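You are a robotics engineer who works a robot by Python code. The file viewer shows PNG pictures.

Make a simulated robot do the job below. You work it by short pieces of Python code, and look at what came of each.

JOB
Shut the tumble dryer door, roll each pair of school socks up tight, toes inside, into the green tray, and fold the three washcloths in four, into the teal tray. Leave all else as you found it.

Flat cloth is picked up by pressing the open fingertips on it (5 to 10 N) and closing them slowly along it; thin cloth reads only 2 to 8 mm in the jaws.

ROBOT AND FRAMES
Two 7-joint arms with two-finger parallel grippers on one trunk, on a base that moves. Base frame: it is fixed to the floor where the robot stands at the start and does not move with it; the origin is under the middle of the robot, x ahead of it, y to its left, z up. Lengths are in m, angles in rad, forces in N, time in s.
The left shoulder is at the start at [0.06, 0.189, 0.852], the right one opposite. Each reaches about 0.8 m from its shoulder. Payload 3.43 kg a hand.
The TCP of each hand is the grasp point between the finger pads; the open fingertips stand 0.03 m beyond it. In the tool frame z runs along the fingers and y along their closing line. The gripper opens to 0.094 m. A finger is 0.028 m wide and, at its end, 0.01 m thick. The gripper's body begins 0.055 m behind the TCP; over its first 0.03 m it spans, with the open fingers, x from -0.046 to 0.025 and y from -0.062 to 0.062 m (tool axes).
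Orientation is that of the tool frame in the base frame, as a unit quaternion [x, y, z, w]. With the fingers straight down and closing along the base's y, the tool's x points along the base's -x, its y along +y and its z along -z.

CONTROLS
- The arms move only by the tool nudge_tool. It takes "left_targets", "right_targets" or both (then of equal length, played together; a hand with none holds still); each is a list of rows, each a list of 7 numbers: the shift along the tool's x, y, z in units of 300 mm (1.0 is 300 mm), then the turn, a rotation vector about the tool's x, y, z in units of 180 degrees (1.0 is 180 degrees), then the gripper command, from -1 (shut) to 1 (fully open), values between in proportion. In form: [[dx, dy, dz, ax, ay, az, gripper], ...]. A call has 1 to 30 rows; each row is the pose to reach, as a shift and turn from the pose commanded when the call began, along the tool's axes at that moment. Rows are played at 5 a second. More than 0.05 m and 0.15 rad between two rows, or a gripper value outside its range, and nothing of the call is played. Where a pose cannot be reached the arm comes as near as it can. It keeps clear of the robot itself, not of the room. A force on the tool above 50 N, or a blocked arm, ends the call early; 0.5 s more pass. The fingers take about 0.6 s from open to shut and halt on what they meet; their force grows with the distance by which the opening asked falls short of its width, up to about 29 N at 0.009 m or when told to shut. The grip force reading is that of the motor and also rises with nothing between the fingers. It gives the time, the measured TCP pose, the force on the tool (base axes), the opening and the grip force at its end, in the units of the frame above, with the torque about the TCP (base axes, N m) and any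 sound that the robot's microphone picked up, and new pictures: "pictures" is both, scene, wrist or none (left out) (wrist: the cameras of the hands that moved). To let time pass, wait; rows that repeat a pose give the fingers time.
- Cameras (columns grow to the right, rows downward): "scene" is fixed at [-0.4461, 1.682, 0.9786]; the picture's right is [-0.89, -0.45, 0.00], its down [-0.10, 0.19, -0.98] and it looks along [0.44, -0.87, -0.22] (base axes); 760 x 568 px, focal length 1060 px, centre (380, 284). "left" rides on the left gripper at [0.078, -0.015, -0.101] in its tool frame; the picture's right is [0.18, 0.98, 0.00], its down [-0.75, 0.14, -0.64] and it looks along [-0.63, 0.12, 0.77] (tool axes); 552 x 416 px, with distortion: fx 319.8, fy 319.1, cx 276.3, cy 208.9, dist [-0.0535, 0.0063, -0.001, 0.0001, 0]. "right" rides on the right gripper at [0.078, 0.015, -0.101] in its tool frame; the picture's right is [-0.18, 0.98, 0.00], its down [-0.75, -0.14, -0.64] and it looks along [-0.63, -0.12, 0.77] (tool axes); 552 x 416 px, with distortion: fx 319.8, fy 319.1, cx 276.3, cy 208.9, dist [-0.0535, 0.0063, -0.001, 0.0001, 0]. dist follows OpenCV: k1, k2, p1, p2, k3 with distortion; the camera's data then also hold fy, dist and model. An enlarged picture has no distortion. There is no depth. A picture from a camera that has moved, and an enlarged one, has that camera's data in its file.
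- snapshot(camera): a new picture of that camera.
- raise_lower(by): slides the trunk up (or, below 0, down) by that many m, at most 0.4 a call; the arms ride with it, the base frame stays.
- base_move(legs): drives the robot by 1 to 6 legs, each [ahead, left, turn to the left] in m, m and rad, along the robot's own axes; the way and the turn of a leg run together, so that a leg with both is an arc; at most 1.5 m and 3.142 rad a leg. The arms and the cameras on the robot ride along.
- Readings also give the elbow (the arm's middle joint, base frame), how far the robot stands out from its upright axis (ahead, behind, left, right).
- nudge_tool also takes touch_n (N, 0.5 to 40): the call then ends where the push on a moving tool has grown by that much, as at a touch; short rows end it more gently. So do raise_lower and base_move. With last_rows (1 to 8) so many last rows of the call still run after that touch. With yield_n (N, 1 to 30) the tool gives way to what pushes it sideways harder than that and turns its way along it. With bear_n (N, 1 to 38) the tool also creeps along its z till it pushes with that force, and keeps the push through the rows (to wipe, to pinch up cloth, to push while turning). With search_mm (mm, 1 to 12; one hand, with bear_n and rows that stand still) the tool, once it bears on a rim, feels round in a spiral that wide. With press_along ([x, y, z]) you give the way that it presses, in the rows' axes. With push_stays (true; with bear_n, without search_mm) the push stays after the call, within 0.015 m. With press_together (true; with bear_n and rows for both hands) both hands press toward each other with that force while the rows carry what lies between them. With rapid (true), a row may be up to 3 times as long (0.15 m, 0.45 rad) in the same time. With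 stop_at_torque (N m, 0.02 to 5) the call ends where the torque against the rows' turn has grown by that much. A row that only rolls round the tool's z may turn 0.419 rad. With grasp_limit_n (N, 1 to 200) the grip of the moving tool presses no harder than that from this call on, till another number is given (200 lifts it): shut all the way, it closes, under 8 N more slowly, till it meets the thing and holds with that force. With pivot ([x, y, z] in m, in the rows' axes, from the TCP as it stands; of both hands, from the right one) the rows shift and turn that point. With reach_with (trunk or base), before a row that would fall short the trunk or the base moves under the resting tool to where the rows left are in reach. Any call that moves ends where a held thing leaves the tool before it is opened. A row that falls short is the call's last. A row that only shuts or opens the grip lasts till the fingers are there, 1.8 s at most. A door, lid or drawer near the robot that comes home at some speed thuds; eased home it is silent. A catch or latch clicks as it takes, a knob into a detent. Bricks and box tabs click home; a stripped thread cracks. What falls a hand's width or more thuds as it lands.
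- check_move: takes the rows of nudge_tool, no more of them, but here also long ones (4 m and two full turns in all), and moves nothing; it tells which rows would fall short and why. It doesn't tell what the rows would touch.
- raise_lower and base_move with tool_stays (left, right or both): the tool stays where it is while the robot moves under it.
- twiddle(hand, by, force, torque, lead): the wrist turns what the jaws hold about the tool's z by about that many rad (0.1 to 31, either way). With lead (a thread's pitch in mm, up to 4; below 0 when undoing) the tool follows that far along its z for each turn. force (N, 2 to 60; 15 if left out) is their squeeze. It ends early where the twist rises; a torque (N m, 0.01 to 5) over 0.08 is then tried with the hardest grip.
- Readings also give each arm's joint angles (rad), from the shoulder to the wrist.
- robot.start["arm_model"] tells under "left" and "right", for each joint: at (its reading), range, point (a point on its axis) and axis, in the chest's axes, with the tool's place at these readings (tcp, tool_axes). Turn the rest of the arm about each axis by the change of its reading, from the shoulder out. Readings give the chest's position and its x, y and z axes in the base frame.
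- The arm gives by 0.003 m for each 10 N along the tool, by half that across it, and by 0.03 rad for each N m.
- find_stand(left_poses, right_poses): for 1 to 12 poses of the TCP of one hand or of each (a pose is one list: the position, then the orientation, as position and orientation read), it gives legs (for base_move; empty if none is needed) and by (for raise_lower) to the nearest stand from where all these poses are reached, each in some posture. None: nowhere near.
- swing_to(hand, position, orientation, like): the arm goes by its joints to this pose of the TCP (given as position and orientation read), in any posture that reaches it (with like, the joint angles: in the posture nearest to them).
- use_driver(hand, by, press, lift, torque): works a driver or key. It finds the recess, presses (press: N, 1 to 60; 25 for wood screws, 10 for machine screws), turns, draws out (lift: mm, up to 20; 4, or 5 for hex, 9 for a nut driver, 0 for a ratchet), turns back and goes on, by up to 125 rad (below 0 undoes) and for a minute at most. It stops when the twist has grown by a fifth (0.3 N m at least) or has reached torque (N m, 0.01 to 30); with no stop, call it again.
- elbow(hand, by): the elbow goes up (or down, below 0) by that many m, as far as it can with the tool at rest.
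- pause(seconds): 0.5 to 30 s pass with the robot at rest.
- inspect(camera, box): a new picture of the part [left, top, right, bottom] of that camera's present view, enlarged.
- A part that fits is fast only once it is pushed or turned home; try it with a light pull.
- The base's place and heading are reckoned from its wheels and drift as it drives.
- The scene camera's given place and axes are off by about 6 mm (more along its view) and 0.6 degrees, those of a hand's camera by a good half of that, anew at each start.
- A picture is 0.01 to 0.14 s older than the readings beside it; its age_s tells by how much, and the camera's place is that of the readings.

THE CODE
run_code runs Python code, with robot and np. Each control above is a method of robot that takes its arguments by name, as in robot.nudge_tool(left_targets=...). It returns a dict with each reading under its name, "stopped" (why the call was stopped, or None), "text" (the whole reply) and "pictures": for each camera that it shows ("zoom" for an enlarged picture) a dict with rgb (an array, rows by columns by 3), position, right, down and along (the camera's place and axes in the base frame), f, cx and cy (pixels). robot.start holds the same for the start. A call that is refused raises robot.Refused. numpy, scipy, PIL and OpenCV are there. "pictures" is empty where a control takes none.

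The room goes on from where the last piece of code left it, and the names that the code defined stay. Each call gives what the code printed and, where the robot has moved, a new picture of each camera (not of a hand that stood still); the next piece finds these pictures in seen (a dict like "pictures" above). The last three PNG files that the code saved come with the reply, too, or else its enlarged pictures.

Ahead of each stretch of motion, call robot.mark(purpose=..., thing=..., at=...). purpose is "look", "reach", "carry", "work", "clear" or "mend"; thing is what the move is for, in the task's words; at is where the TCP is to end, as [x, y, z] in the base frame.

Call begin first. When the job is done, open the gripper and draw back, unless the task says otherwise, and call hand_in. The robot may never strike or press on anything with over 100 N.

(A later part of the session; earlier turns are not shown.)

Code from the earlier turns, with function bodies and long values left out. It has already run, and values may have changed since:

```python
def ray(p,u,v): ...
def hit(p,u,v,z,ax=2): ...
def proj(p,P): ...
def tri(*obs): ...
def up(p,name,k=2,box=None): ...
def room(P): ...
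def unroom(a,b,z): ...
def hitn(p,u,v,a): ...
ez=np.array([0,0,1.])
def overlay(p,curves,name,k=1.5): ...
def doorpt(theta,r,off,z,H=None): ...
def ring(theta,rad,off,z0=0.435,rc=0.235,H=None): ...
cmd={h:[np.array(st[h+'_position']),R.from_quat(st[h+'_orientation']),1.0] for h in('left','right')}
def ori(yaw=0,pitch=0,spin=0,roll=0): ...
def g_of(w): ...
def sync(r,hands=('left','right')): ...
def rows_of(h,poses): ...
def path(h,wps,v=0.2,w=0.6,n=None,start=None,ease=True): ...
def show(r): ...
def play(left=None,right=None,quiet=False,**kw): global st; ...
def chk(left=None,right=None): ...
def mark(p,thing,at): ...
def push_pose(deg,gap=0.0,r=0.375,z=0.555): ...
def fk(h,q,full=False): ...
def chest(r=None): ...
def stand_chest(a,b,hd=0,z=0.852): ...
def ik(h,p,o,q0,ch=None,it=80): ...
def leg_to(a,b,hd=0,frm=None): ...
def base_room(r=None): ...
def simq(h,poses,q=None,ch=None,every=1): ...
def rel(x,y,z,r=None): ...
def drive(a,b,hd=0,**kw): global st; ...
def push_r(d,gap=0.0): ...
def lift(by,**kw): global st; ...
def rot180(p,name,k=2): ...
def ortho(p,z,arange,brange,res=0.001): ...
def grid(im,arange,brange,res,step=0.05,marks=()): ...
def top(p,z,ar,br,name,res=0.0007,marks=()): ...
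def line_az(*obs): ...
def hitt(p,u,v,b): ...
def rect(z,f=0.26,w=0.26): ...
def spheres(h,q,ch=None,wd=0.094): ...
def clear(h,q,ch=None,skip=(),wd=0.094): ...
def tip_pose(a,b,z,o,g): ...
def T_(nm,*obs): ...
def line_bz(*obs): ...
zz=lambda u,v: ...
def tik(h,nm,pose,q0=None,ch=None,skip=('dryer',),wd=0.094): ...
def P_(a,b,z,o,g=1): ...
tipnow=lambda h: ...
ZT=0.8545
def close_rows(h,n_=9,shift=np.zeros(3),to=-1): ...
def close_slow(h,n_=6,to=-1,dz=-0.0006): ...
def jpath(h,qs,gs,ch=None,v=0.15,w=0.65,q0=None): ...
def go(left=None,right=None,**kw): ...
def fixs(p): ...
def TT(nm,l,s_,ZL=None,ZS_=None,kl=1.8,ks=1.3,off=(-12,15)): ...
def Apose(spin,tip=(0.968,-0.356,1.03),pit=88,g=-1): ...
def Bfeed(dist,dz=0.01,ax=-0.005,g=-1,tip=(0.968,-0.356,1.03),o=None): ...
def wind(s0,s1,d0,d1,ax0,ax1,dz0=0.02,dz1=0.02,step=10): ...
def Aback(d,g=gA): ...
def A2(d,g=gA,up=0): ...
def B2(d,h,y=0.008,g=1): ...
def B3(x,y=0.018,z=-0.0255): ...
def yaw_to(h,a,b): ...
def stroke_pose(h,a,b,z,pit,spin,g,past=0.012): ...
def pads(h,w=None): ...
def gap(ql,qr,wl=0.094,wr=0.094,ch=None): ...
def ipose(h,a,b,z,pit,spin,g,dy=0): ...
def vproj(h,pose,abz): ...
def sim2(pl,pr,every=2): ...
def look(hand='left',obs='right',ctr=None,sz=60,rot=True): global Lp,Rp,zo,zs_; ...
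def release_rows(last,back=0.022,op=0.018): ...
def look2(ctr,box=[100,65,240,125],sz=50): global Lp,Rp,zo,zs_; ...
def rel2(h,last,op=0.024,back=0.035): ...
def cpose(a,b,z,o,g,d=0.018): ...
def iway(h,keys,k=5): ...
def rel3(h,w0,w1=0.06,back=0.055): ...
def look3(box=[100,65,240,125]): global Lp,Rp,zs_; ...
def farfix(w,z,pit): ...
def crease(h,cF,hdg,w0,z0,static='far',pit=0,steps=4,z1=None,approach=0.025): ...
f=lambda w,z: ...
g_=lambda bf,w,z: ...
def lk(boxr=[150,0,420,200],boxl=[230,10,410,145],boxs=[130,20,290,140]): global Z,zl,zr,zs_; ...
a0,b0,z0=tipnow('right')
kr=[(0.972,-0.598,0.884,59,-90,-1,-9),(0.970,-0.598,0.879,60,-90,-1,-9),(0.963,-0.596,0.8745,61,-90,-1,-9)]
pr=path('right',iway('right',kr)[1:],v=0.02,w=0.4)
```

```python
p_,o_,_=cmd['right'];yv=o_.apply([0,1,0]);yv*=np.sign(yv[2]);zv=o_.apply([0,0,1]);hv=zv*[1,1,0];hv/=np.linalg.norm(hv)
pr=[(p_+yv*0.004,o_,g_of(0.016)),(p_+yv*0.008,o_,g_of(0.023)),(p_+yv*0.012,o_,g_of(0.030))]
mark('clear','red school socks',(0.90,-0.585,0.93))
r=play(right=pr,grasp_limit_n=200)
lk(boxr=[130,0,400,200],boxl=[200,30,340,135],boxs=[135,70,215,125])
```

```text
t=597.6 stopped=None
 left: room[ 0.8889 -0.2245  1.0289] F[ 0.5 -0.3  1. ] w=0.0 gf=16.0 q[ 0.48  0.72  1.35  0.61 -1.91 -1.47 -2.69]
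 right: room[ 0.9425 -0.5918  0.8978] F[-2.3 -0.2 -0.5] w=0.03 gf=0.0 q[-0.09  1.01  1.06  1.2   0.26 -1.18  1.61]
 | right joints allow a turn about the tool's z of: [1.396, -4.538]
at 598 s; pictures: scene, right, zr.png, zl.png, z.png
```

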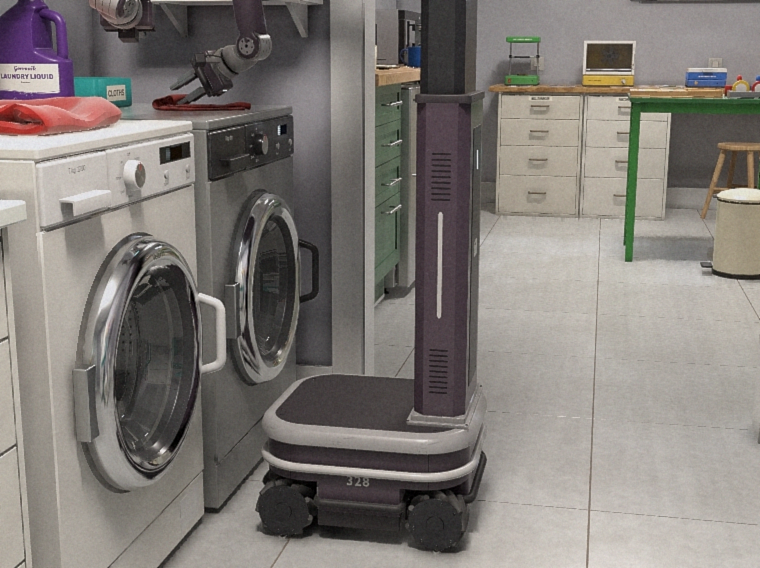

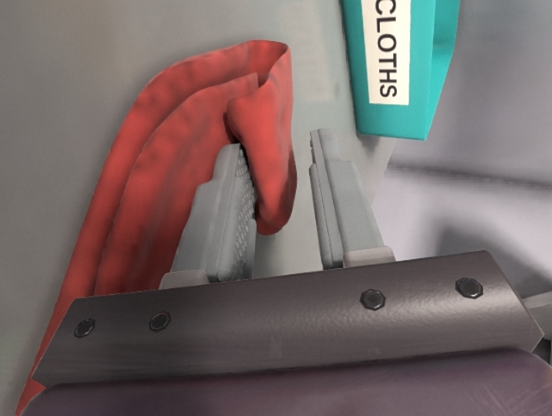

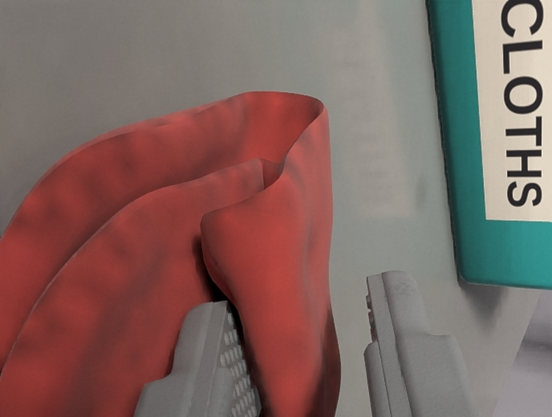

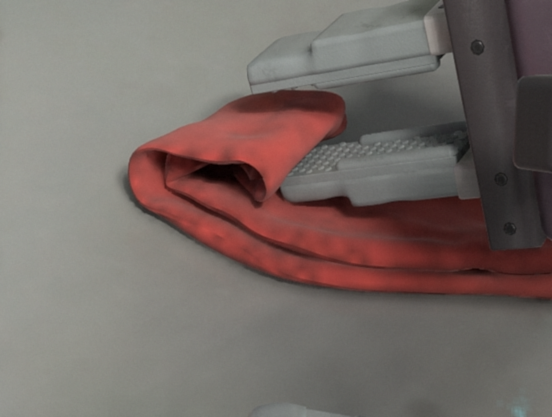

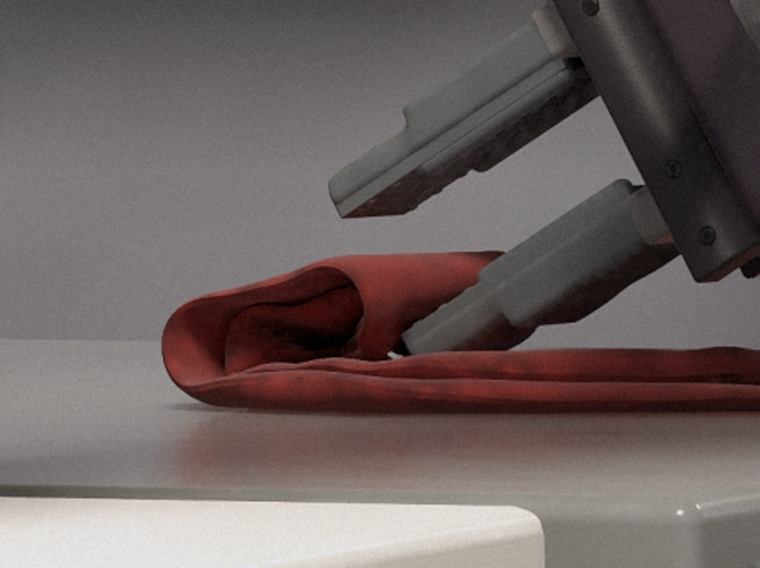

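```python
p_,o_,G=cmd['right']
pr=path('right',[(p_-hv*0.015+ez*0.0,o_,G),(p_-hv*0.03+ez*0.006,o_,G),(p_-hv*0.034+ez*0.025,o_,G)],v=0.04)
r=go(right=pr)
lk(boxr=[130,0,400,200],boxl=[200,30,340,135],boxs=[135,70,215,125])
```

```text
t=599.5 stopped=None
 left: room[ 0.8888 -0.2245  1.029 ] F[ 0.5 -0.2  1. ] w=0.0 gf=16.4 q[ 0.48  0.72  1.35  0.61 -1.91 -1.47 -2.69]
 right: room[ 0.9084 -0.5855  0.9229] F[-2.4 -0.7 -0.4] w=0.03 gf=0.0 q[-0.13  0.88  1.14  1.34  0.29 -1.27  1.64]
 | right joints allow a turn about the tool's z of: [1.396, -4.538]
at 600 s; pictures: scene, right, zr.png, zl.png, z.png
```

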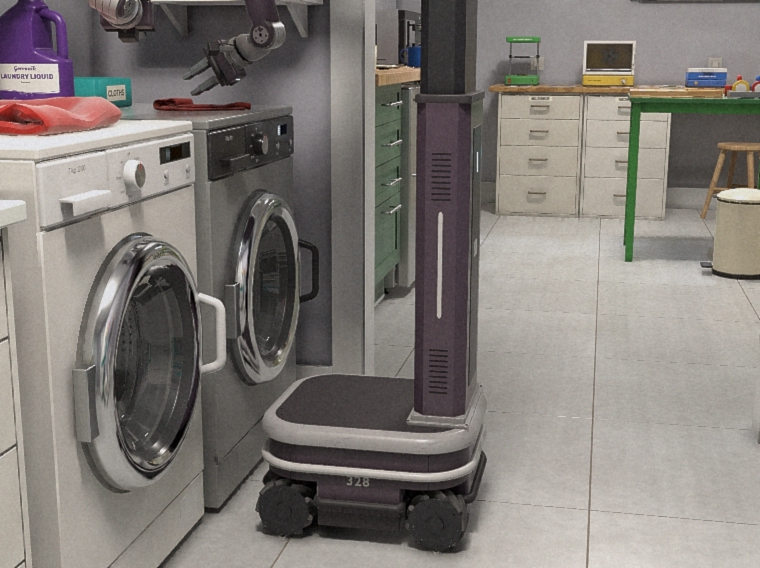

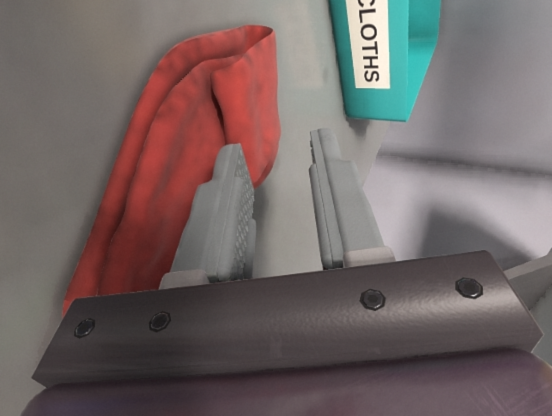

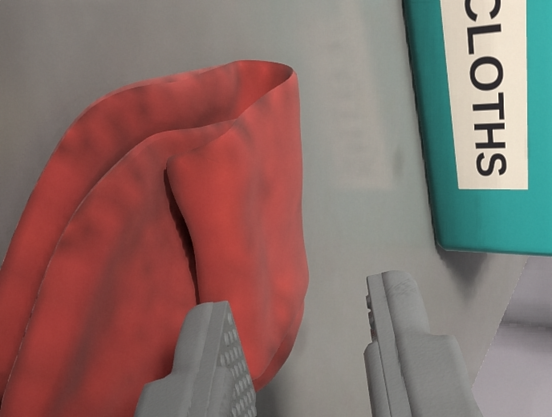

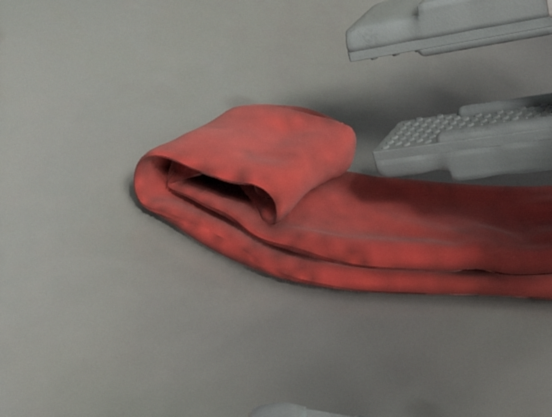

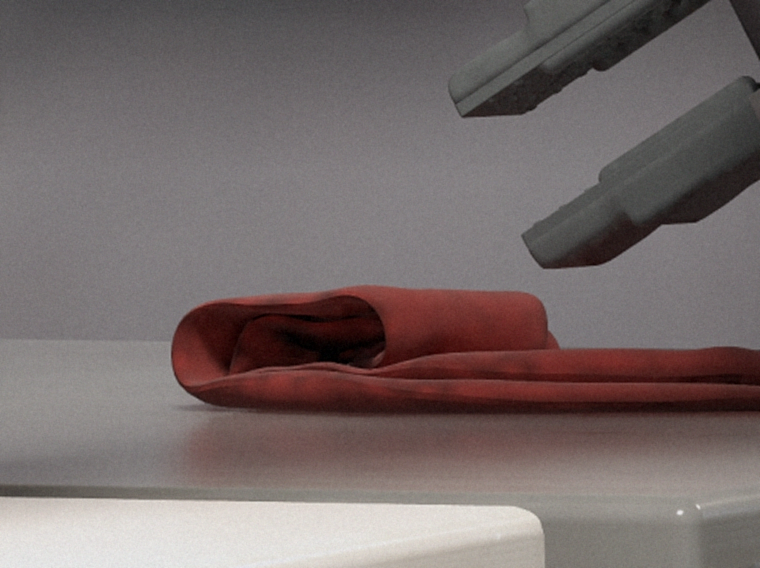

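```python
a0,b0,z0=tipnow('right');G=g_of(0.036)
kr=[(a0,b0,z0,61,-90,cmd['right'][2],-9),(0.95,-0.598,0.918,42,-95,G,0),(0.975,-0.606,0.922,18,-102,G,0),(0.988,-0.61,0.918,0,-107,G,0)]
pr=path('right',iway('right',kr)[1:],v=0.1,w=0.6)
mark('reach','red school socks',(0.99,-0.61,0.893))
r=go(right=pr)
Rp=robot.snapshot(camera='right')['pictures']['right'];Lp=robot.snapshot(camera='left')['pictures']['left']
top(Rp,ZT+0.015,(0.88,1.06),(-0.70,-0.52),'tr.png',0.0003)
top(Lp,ZT+0.005,(0.76,1.08),(-0.72,-0.48),'tl.png',0.0004)
```

```text
t=602.1 stopped=None
 left: room[ 0.8892 -0.2247  1.0288] F[ 0.3 -0.2  0.9] w=0.0 gf=16.9 q[ 0.48  0.72  1.35  0.61 -1.91 -1.46 -2.69]
 right: room[ 0.9875 -0.61    0.9458] F[-0.2 -0.2  0.8] w=0.0369 gf=0.0 q[ 0.06  1.03  0.43  1.08 -0.01  0.6   1.87]
 | right joints allow a turn about the tool's z of: [1.047, -4.887]
at 602 s; pictures: scene, right, tr.png, tl.png
```

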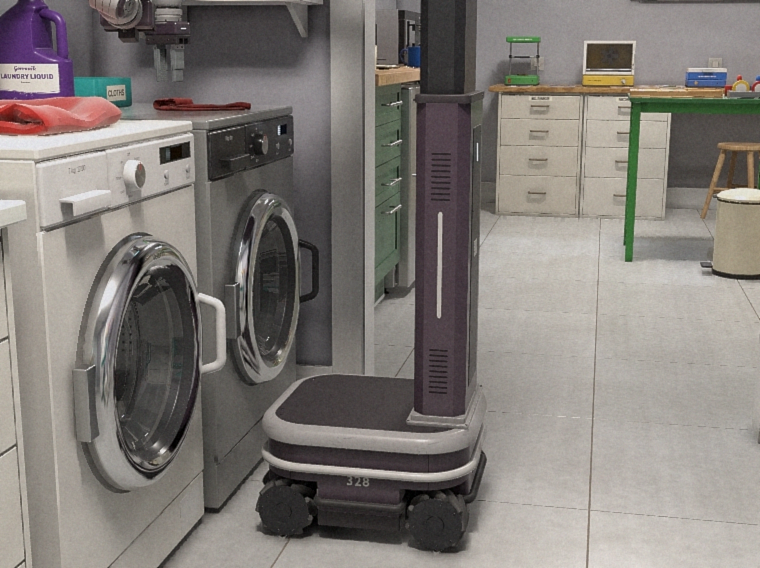

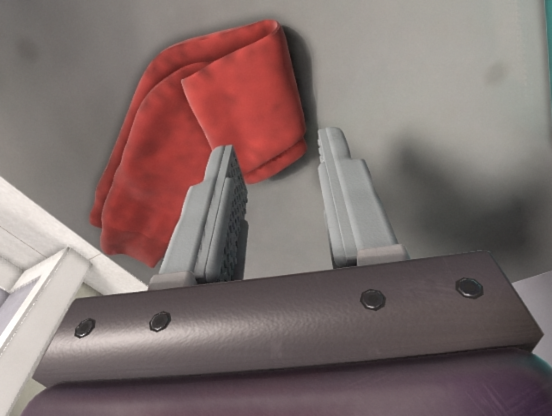

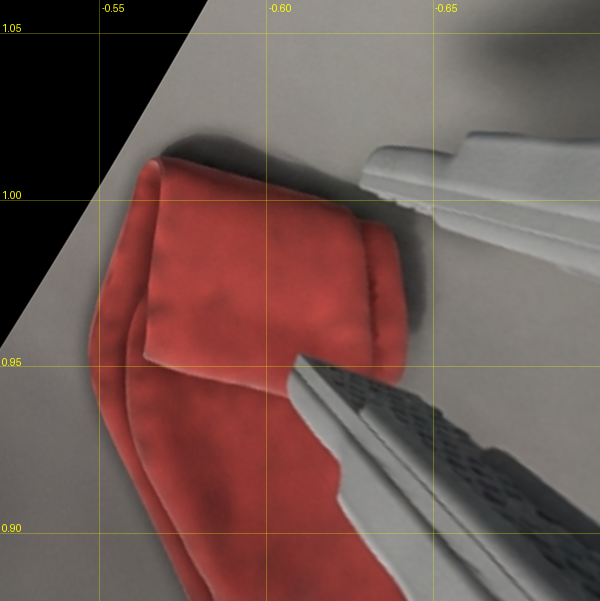

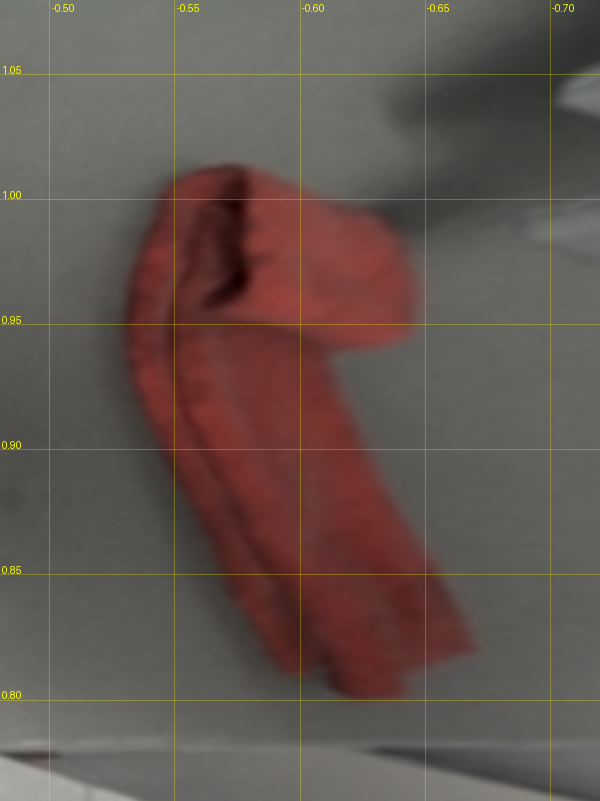

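```python
def crease2(h,cF,hdg,w0,z0,side=-1,steps=4,approach=0.025,pit=0):
    """near finger (inner face at cF) stays, far finger sweeps to it; side -1: camera left"""
    u=np.array([np.cos(np.radians(hdg)),np.sin(np.radians(hdg))]);cF=np.array(cF)
    sp=90*side+hdg-yaw_to(h,*cF)
    f=lambda w,z:ipose(h,*(cF+u*w/2),z,pit,sp,g_of(w))
    pr=path(h,[f(w0,z0+approach),f(w0,z0)],v=0.07)
    for w in np.linspace(w0,0.014,steps+1)[1:]: pr.append(f(w,z0))
    q_=f(0.007,z0);pr+=[(q_[0],q_[1],-1)]*2
    return pr,sp
pr,sp=crease2('right',(0.974,-0.596),-14,0.038,ZT+0.0085)
mark('work','red school socks',(0.977,-0.597,ZT+0.04))
r=go(right=pr);print(tipnow('right'),sp)
lk(boxr=[130,0,400,200],boxl=[200,30,340,135],boxs=[135,70,215,125])
```

```text
t=604.4 stopped=None
 left: room[ 0.8888 -0.2245  1.0289] F[ 0.3 -0.2  1.1] w=0.0 gf=16.6 q[ 0.48  0.72  1.35  0.61 -1.92 -1.47 -2.69]
 right: room[ 0.9786 -0.5964  0.8929] F[ 1.  -0.1  4.7] w=0.0069 gf=9.8 q[ 0.03  1.17  0.44  1.01 -0.01  0.52  1.8 ]
 | right joints allow a turn about the tool's z of: [1.222, -4.712]
[ 0.9785 -0.5966  0.8629] -102.49839576568029
at 604 s; pictures: scene, right, zr.png, zl.png, z.png
```

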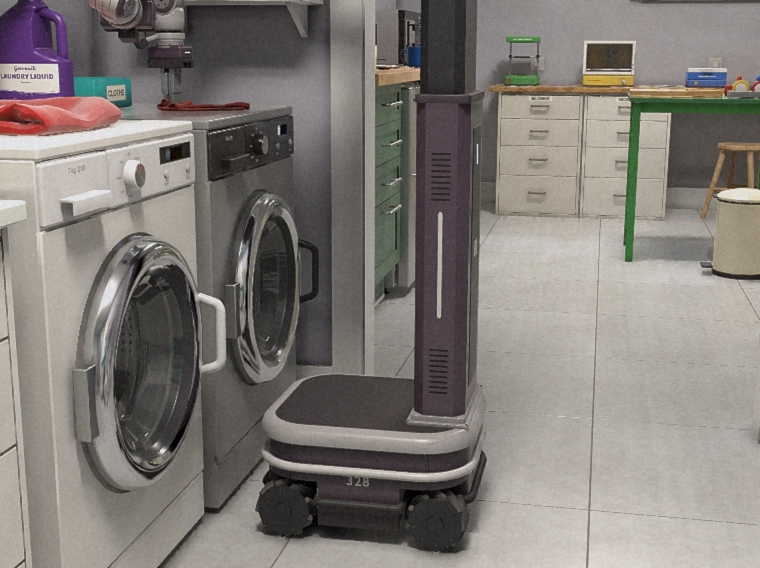

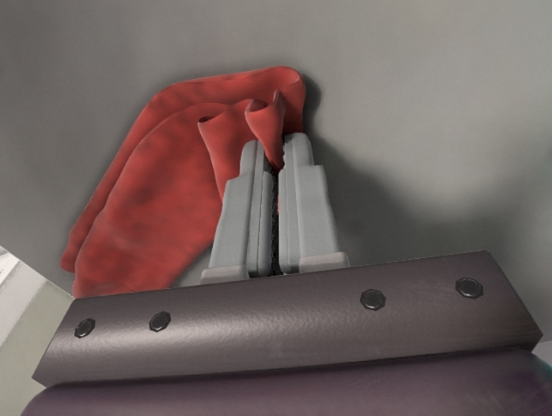

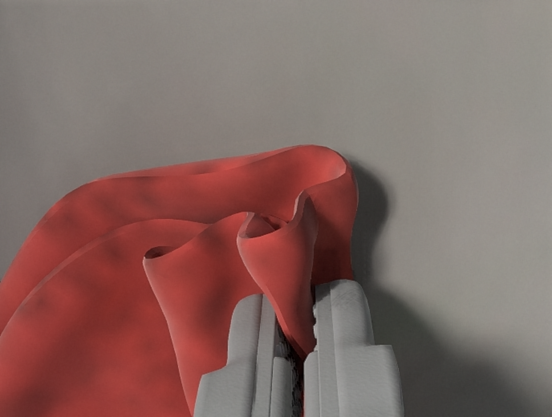

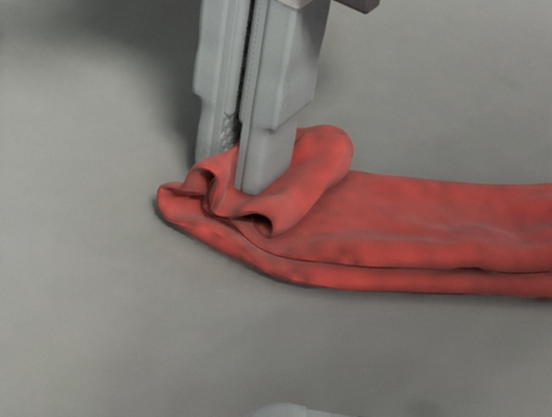

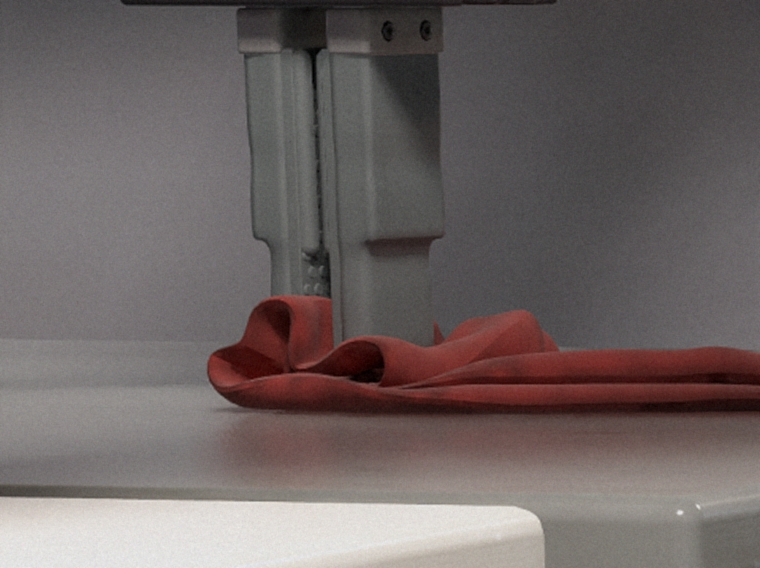

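```python
a0,b0,z0=tipnow('right')
KF=[(a0,b0,z0,0,sp,-1,0),(0.966,-0.598,ZT+0.03,19,-96,-1,0),(0.935,-0.601,ZT+0.046,44,-90,-1,5),(0.906,-0.606,ZT+0.039,57,-90,-1,15),(0.892,-0.609,ZT+0.024,59,-90,-1,20)]
W_=iway('right',KF)
pr=path('right',W_[1:],v=0.06,w=0.5)
sim2([tuple(cmd['left'])]*len(pr),pr,3)
pr=path('right',W_[1:13],v=0.06,w=0.5)
mark('work','red school socks',(0.868,-0.617,ZT+0.04))
r=go(right=pr)
lk(boxr=[130,0,400,200],boxl=[220,20,380,140],boxs=[150,70,230,125])
```

```text
0 [ 0.47  0.73  1.34  0.6  -1.92 -1.47 -2.69] 0.0 [0.03 1.11 0.49 1.06 0.   0.43 1.77] 0.0 (0.258, 'up1', 'up1') {} {}
3 [ 0.47  0.73  1.34  0.6  -1.92 -1.47 -2.69] 0.0 [0.03 0.93 0.65 1.25 0.   0.07 1.7 ] 0.0 (0.258, 'up1', 'up1') {} {}
6 [ 0.47  0.73  1.34  0.6  -1.92 -1.47 -2.69] 0.0 [ 0.05  0.78  0.84  1.41 -0.04 -0.42  1.63] 0.0 (0.245, 'fing', 'cam') {} {}
9 [ 0.47  0.73  1.34  0.6  -1.92 -1.47 -2.69] 0.0 [ 0.12  0.77  1.04  1.46 -0.16 -0.94  1.54] 0.0 (0.246, 'fing', 'cam') {} {}
12 [ 0.47  0.73  1.34  0.6  -1.92 -1.47 -2.69] 0.0 [ 0.3   0.89  1.14  1.37 -0.44 -1.23  1.44] 0.0 (0.258, 'up1', 'up1') {} {}
15 [ 0.47  0.73  1.34  0.6  -1.92 -1.47 -2.69] 0.0 [ 0.41  0.98  1.14  1.3  -0.61 -1.26  1.38] 0.0 (0.258, 'up1', 'up1') {} {'shelf': (0.021, 'fore')}
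t=607.2 stopped=None
 left: room[ 0.8889 -0.2247  1.029 ] F[ 0.3 -0.2  1.2] w=0.0 gf=16.9 q[ 0.48  0.72  1.35  0.61 -1.91 -1.47 -2.69]
 right: room[ 0.8982 -0.6054  0.9173] F[-1.5  0.1 -0.5] w=0.0066 gf=8.6 q[ 0.17  0.8   1.1   1.44 -0.24 -1.07  1.51]
 | right joints allow a turn about the tool's z of: [1.396, -4.538]
at 607 s; pictures: scene, right, zr.png, zl.png, z.png
```

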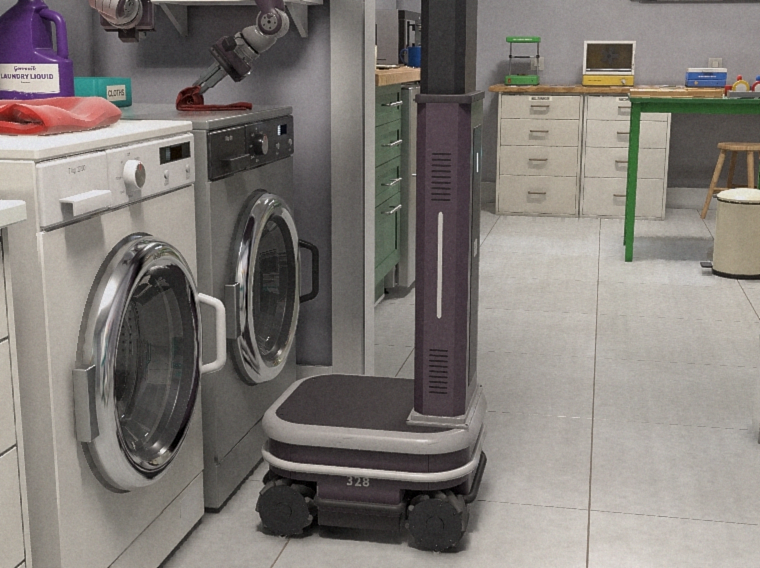

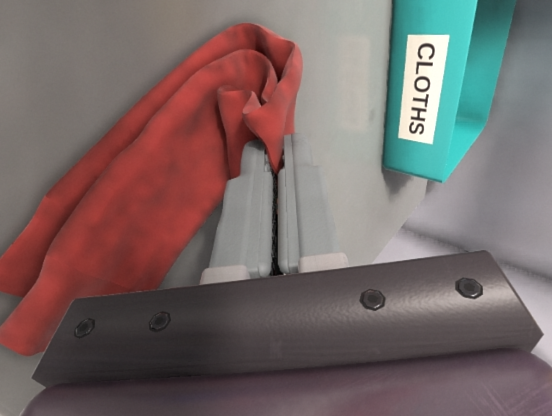

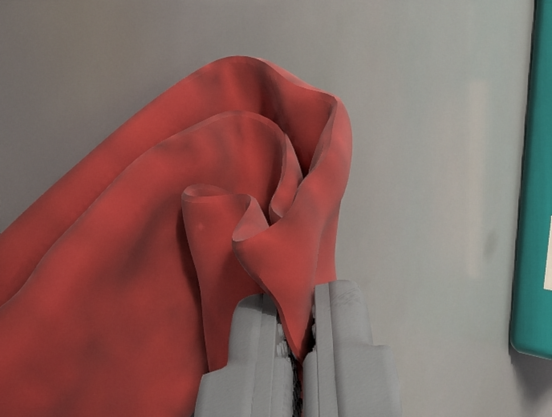

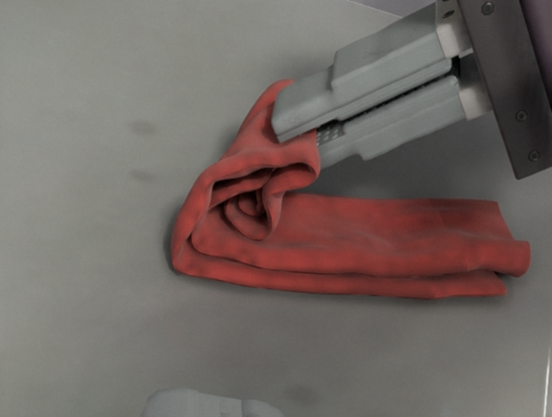

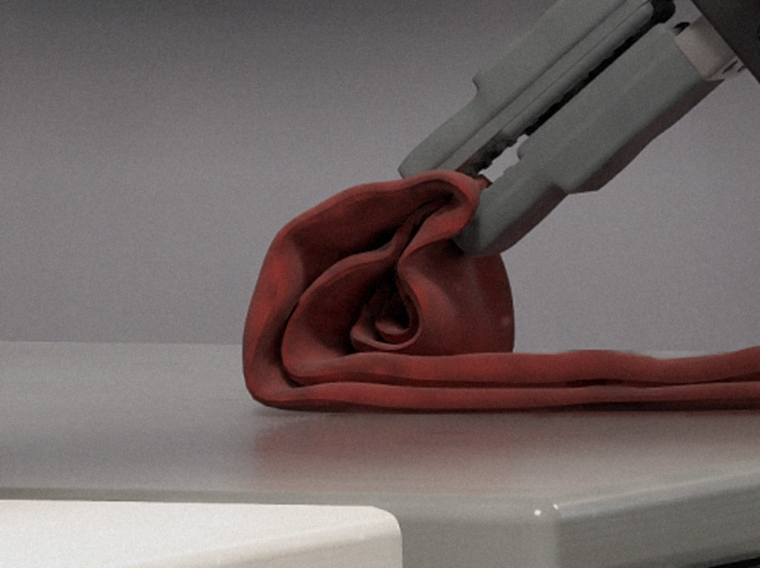

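```python
a0,b0,z0=tipnow('right');print(a0,b0,z0)
KF=[(0.9225,-0.603,ZT+0.0445,51,-90,-1,9),(0.905,-0.606,ZT+0.037,57,-90,-1,14),(0.893,-0.609,ZT+0.024,59,-90,-1,17)]
pr=path('right',iway('right',KF)[1:],v=0.04,w=0.4)
sim2([tuple(cmd['left'])]*len(pr),pr,3)
r=go(right=pr)
lk(boxr=[130,0,400,200],boxl=[220,20,380,140],boxs=[160,70,240,125])
```

```text
0.921209578213755 -0.6029039213772578 0.8982128796585946
0 [ 0.47  0.74  1.33  0.6  -1.92 -1.47 -2.69] 0.0 [ 0.2   0.83  1.11  1.42 -0.29 -1.12  1.5 ] 0.0 (0.258, 'up1', 'up1') {} {}
3 [ 0.47  0.74  1.33  0.6  -1.92 -1.47 -2.69] 0.0 [ 0.32  0.93  1.16  1.34 -0.46 -1.26  1.42] 0.0 (0.258, 'up1', 'up1') {} {'shelf': (0.044, 'fore')}
5 [ 0.47  0.74  1.33  0.6  -1.92 -1.47 -2.69] 0.0 [ 0.37  0.98  1.16  1.3  -0.53 -1.28  1.4 ] 0.0 (0.258, 'up1', 'up1') {} {'shelf': (0.033, 'fore')}
t=608.9 stopped=None
 left: room[ 0.8887 -0.2248  1.0291] F[ 0.3 -0.2  1.3] w=0.0 gf=16.7 q[ 0.48  0.72  1.35  0.61 -1.91 -1.47 -2.69]
 right: room[ 0.8675 -0.6145  0.8931] F[-1.6 -0.2 -1.1] w=0.0066 gf=8.3 q[ 0.36  0.97  1.16  1.31 -0.52 -1.28  1.4 ]
 | right joints allow a turn about the tool's z of: [1.571, -4.538]
at 609 s; pictures: scene, right, zr.png, zl.png, z.png
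```

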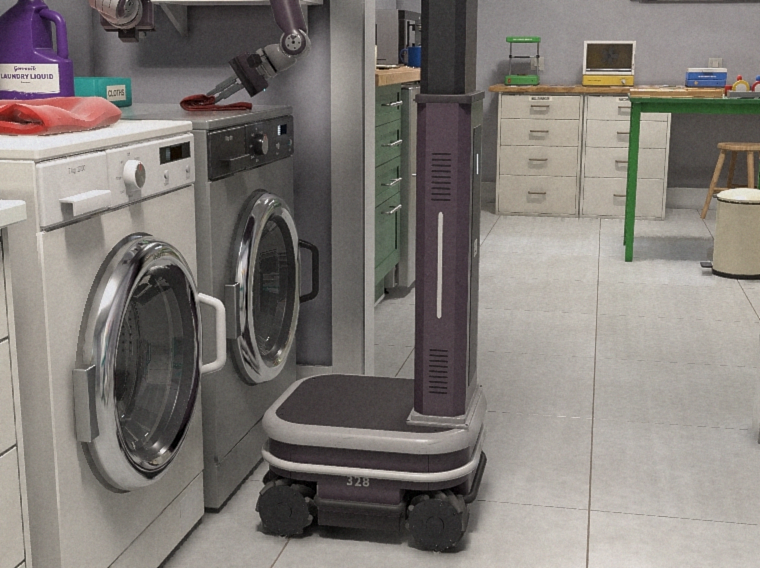

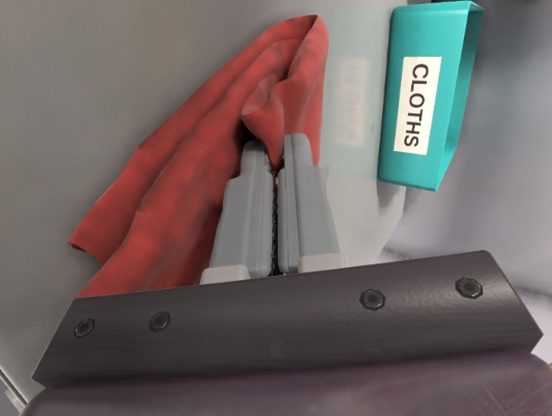

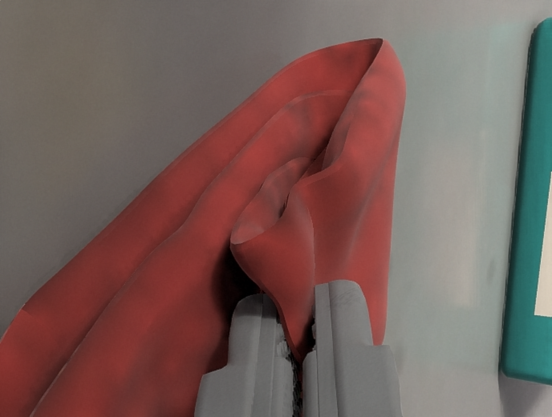

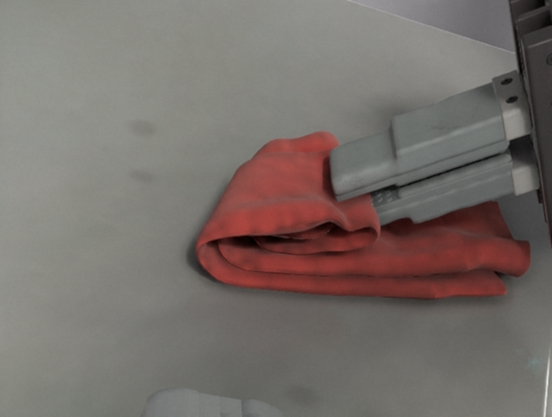

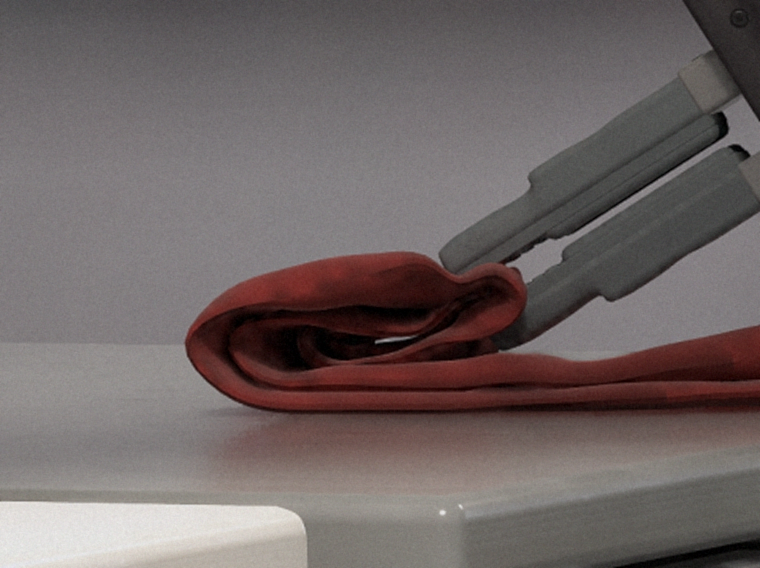

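```python
def rel4(h,w1=0.030,back=0.03):
    p_,o_,_=cmd[h];yv=o_.apply([0,1,0]);yv*=np.sign(yv[2]);zv=o_.apply([0,0,1]);hv=zv*[1,1,0];hv/=np.linalg.norm(hv)
    G=g_of(w1);pr=[(p_+yv*(w-0.007)/2,o_,g_of(w)) for w in np.linspace(0.016,w1,3)];p1=pr[-1][0];pr.append(pr[-1])
    return pr+path(h,[(p1-hv*back/2,o_,G),(p1-hv*back+ez*0.006,o_,G),(p1-hv*(back+0.003)+ez*0.025,o_,G)],v=0.045,start=pr[-1])
pr=rel4('right',back=0.027)
sim2([tuple(cmd['left'])]*len(pr),pr,3)
mark('clear','red school socks',(0.85,-0.62,0.93))
r=go(right=pr)
lk(boxr=[130,0,400,200],boxl=[220,20,380,140],boxs=[160,70,240,125])
```

```text
0 [ 0.47  0.74  1.34  0.6  -1.92 -1.47 -2.68] 0.0 [ 0.36  0.96  1.16  1.31 -0.52 -1.28  1.4 ] 0.0 (0.258, 'up1', 'up1') {} {'shelf': (0.034, 'fore')}
3 [ 0.47  0.74  1.34  0.6  -1.92 -1.47 -2.68] 0.0 [ 0.35  0.94  1.16  1.33 -0.51 -1.27  1.41] 0.0 (0.258, 'up1', 'up1') {} {'shelf': (0.036, 'fore')}
6 [ 0.47  0.74  1.34  0.6  -1.92 -1.47 -2.68] 0.0 [ 0.41  0.92  1.19  1.36 -0.56 -1.3   1.37] 0.0 (0.258, 'up1', 'up1') {} {'shelf': (0.026, 'fore')}
9 [ 0.47  0.74  1.34  0.6  -1.92 -1.47 -2.68] 0.0 [ 0.44  0.85  1.21  1.43 -0.58 -1.32  1.35] 0.0 (0.258, 'up1', 'up1') {} {'shelf': (0.024, 'fore')}
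10 [ 0.47  0.74  1.34  0.6  -1.92 -1.47 -2.68] 0.0 [ 0.44  0.82  1.21  1.46 -0.58 -1.31  1.35] 0.0 (0.258, 'up1', 'up1') {} {'shelf': (0.027, 'fore')}
t=611.4 stopped=None
 left: room[ 0.8886 -0.2247  1.0291] F[ 0.3 -0.2  1.3] w=0.0 gf=16.8 q[ 0.48  0.72  1.35  0.61 -1.91 -1.47 -2.69]
 right: room[ 0.8433 -0.6203  0.9278] F[-2.3 -0.1 -1.1] w=0.03 gf=0.0 q[ 0.44  0.82  1.22  1.47 -0.58 -1.32  1.34]
 | right joints allow a turn about the tool's z of: [1.745, -4.363]
at 611 s; pictures: scene, right, zr.png, zl.png, z.png
```

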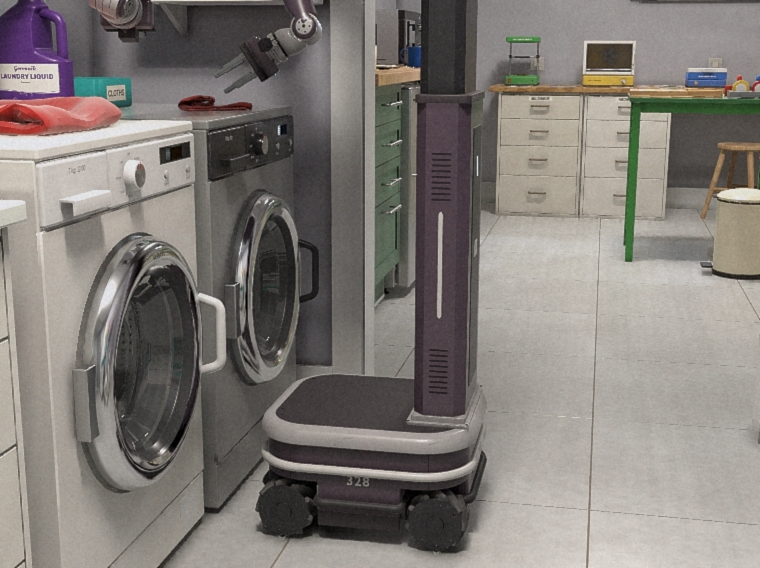

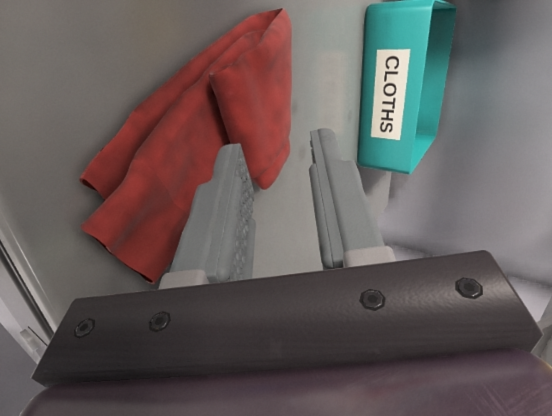

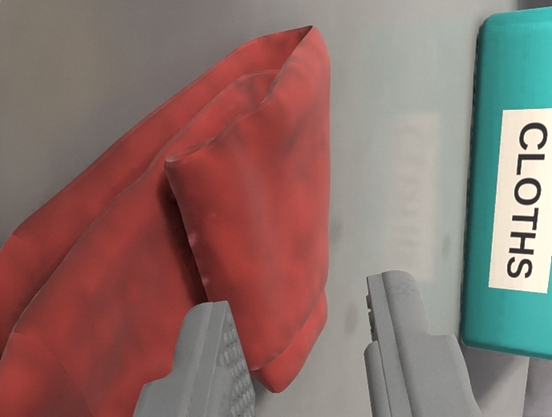

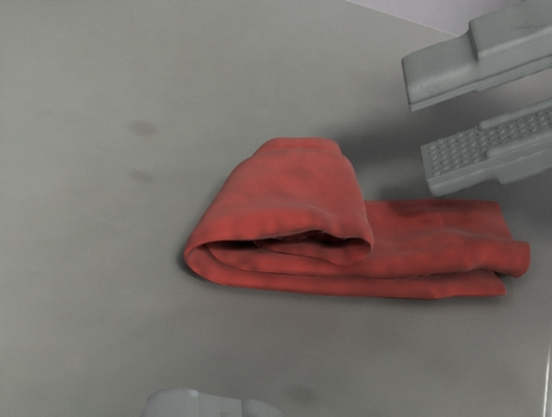

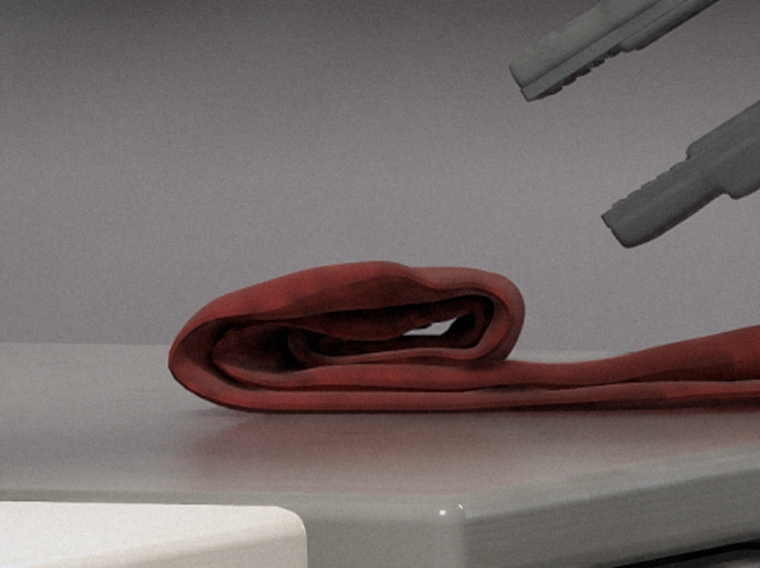

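```python
a0,b0,z0=tipnow('right');G=g_of(0.042)
dy0=17+yaw_to('right',0.893,-0.609)-yaw_to('right',a0,b0)
kr=[(a0,b0,z0,59,-90,cmd['right'][2],dy0),(0.893,-0.606,0.925,40,-90,G,0),(0.918,-0.60,0.928,17,-88,G,0),(0.932,-0.597,0.922,0,-86,G,0)]
pr=path('right',iway('right',kr)[1:],v=0.1,w=0.6)
mark('reach','red school socks',(0.93,-0.597,0.893))
r=go(right=pr)
Rp=robot.snapshot(camera='right')['pictures']['right'];Lp=robot.snapshot(camera='left')['pictures']['left']
top(Rp,ZT+0.015,(0.78,1.0),(-0.70,-0.51),'tr.png',0.0003)
```

```text
t=614.4 stopped=None
 left: room[ 0.8885 -0.2245  1.0291] F[ 0.1 -0.2  1. ] w=0.0 gf=16.7 q[ 0.48  0.72  1.35  0.61 -1.92 -1.47 -2.69]
 right: room[ 0.9318 -0.5972  0.951 ] F[ 0.  -0.3  0.4] w=0.0432 gf=0.1 q[0.04 0.86 0.54 1.33 0.   0.42 1.49]
 | right joints allow a turn about the tool's z of: [1.396, -4.363]
at 614 s; pictures: scene, right, tr.png
```

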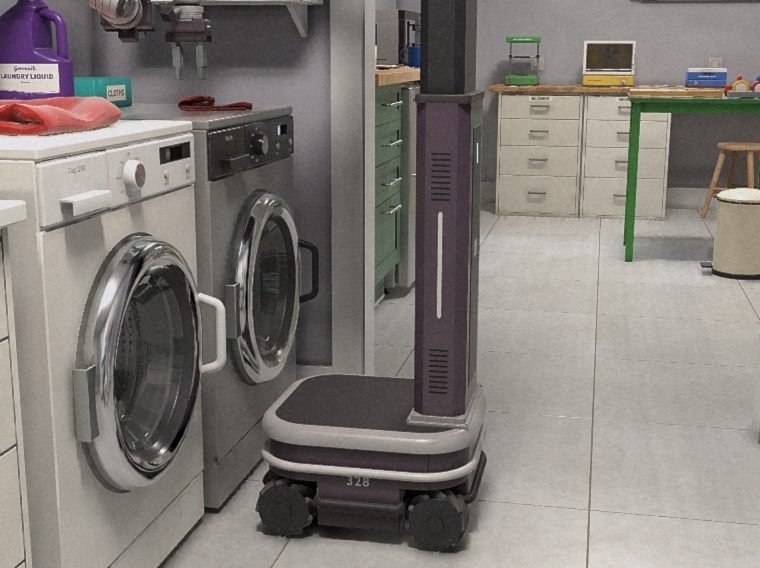

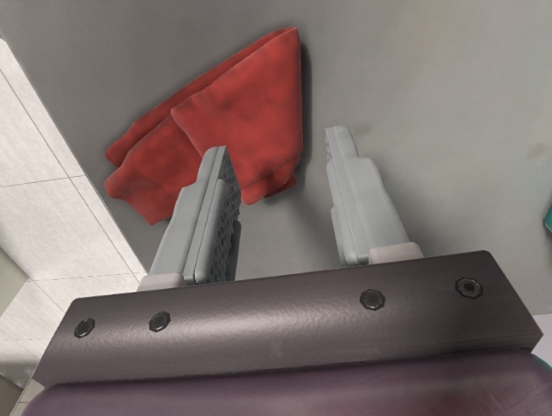

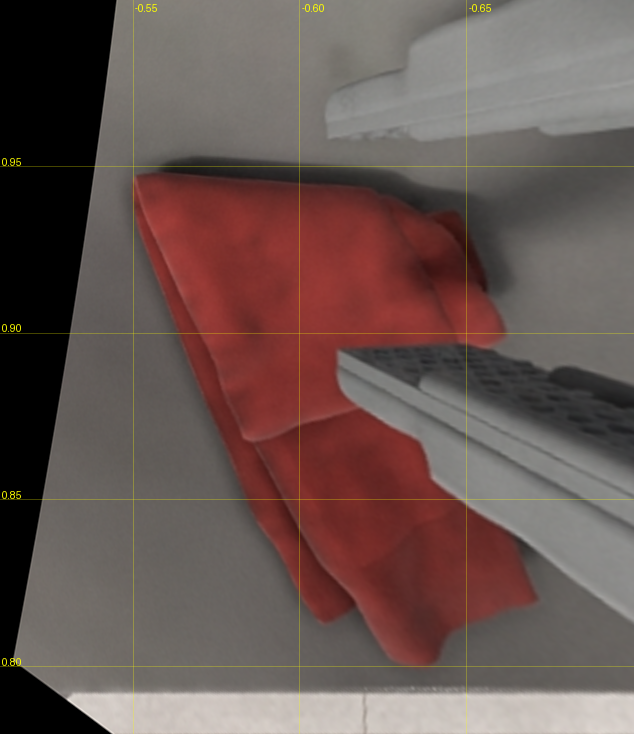

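```python
def crease2(h,cF,hdg,w0,z0,side=-1,steps=4,approach=0.025,pit=0,wl=0.02,we=0.009):
    """near finger (inner face at cF, tip at height z0) stays, far finger sweeps to it; side -1: camera left"""
    u=np.array([np.cos(np.radians(hdg)),np.sin(np.radians(hdg))]);cF=np.array(cF)
    sp=90*side+hdg-yaw_to(h,*cF)
    f=lambda w,z:ipose(h,*(cF+u*w/2),z+w/2*np.sin(np.radians(pit)),pit,sp,g_of(w))
    pr=path(h,[f(w0,z0+approach),f(w0,z0)],v=0.07)
    for w in np.linspace(w0,wl,steps+1)[1:]: pr.append(f(w,z0))
    q_=f(we,z0);pr+=[(q_[0],q_[1],-1)]*2
    return pr,sp
pr,sp=crease2('right',(0.9125,-0.600),-3,0.042,ZT+0.0115,pit=-6,wl=0.021,we=0.011)
mark('work','red school socks',(0.918,-0.60,ZT+0.04))
r=go(right=pr);print(tipnow('right'),sp)
lk(boxr=[130,0,400,200],boxl=[220,20,380,140],boxs=[160,70,240,125])
```

```text
t=616.9 stopped=None
 left: room[ 0.8887 -0.2244  1.029 ] F[ 0.2 -0.3  1.1] w=0.0 gf=16.4 q[ 0.48  0.72  1.35  0.61 -1.91 -1.47 -2.69]
 right: room[ 0.9212 -0.6     0.8946] F[ 0.6 -0.2  3.4] w=0.009 gf=28.3 q[ 0.04  1.07  0.5   1.18 -0.01  0.5   1.59]
 | right joints allow a turn about the tool's z of: [1.396, -4.538]
[ 0.9179 -0.6     0.8648] -90.70845157834086
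at 618 s; pictures: scene, right, zr.png, zl.png, z.png
```

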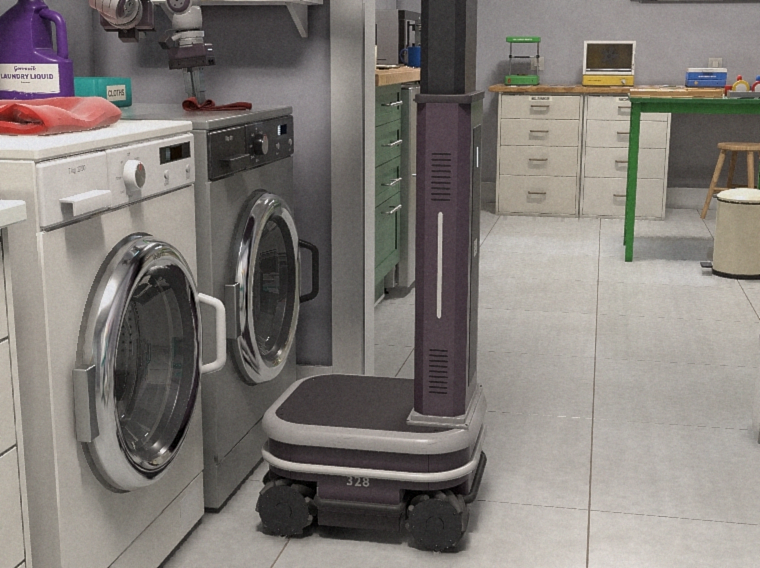

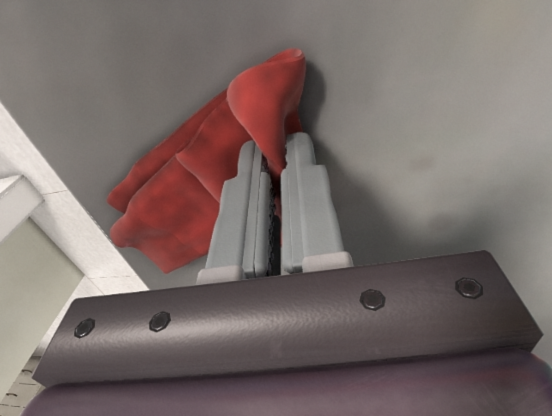

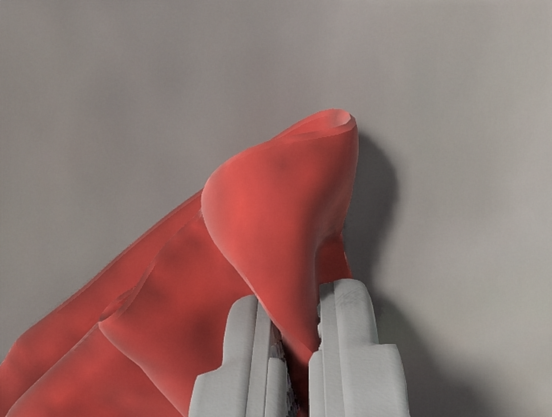

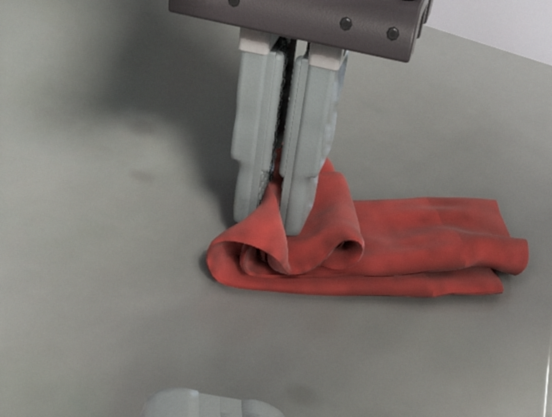

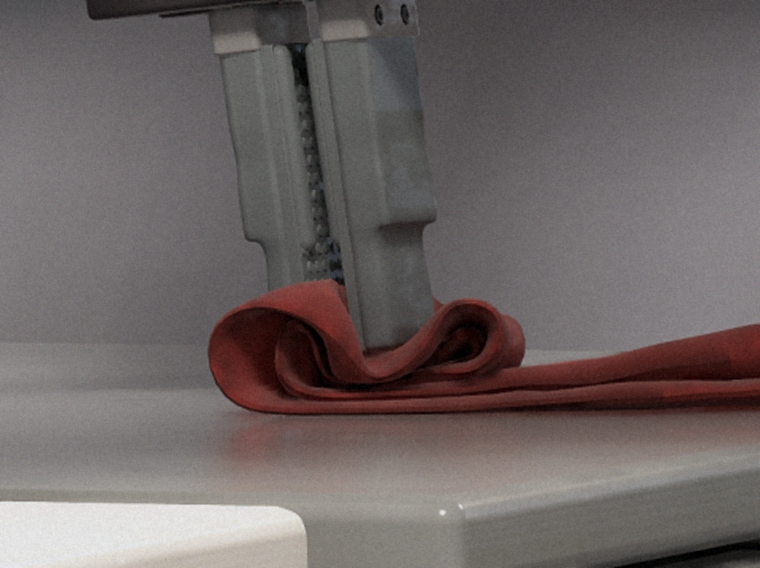

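```python
a0,b0,z0=tipnow('right')
KF=[(a0,b0,z0,-6,sp,-1,0),(0.928,-0.598,ZT+0.017,-4,sp-8,-1,0),(0.955,-0.598,ZT+0.019,0,sp-25,-1,0)]
pr=path('right',iway('right',KF)[1:],v=0.05,w=0.5)
mark('work','red school socks',(0.955,-0.598,ZT+0.05))
r=go(right=pr)
Rp=robot.snapshot(camera='right')['pictures']['right'];Lp=robot.snapshot(camera='left')['pictures']['left']
top(Rp,ZT+0.005,(0.78,1.0),(-0.70,-0.51),'tr.png',0.0003)
top(Lp,ZT+0.005,(0.78,1.0),(-0.70,-0.51),'tl.png',0.0003)
```

```text
t=619.1 stopped=None
 left: room[ 0.8887 -0.2244  1.029 ] F[ 0.2 -0.2  1.1] w=0.0 gf=16.6 q[ 0.48  0.72  1.35  0.61 -1.92 -1.47 -2.69]
 right: room[ 0.955  -0.5982  0.9022] F[-0.3 -0.1  0.6] w=0.0087 gf=28.2 q[ 0.04  1.07  0.48  1.14 -0.01  0.45  2.02]
 | right joints allow a turn about the tool's z of: [0.873, -4.887]
at 619 s; pictures: scene, right, tr.png, tl.png
```

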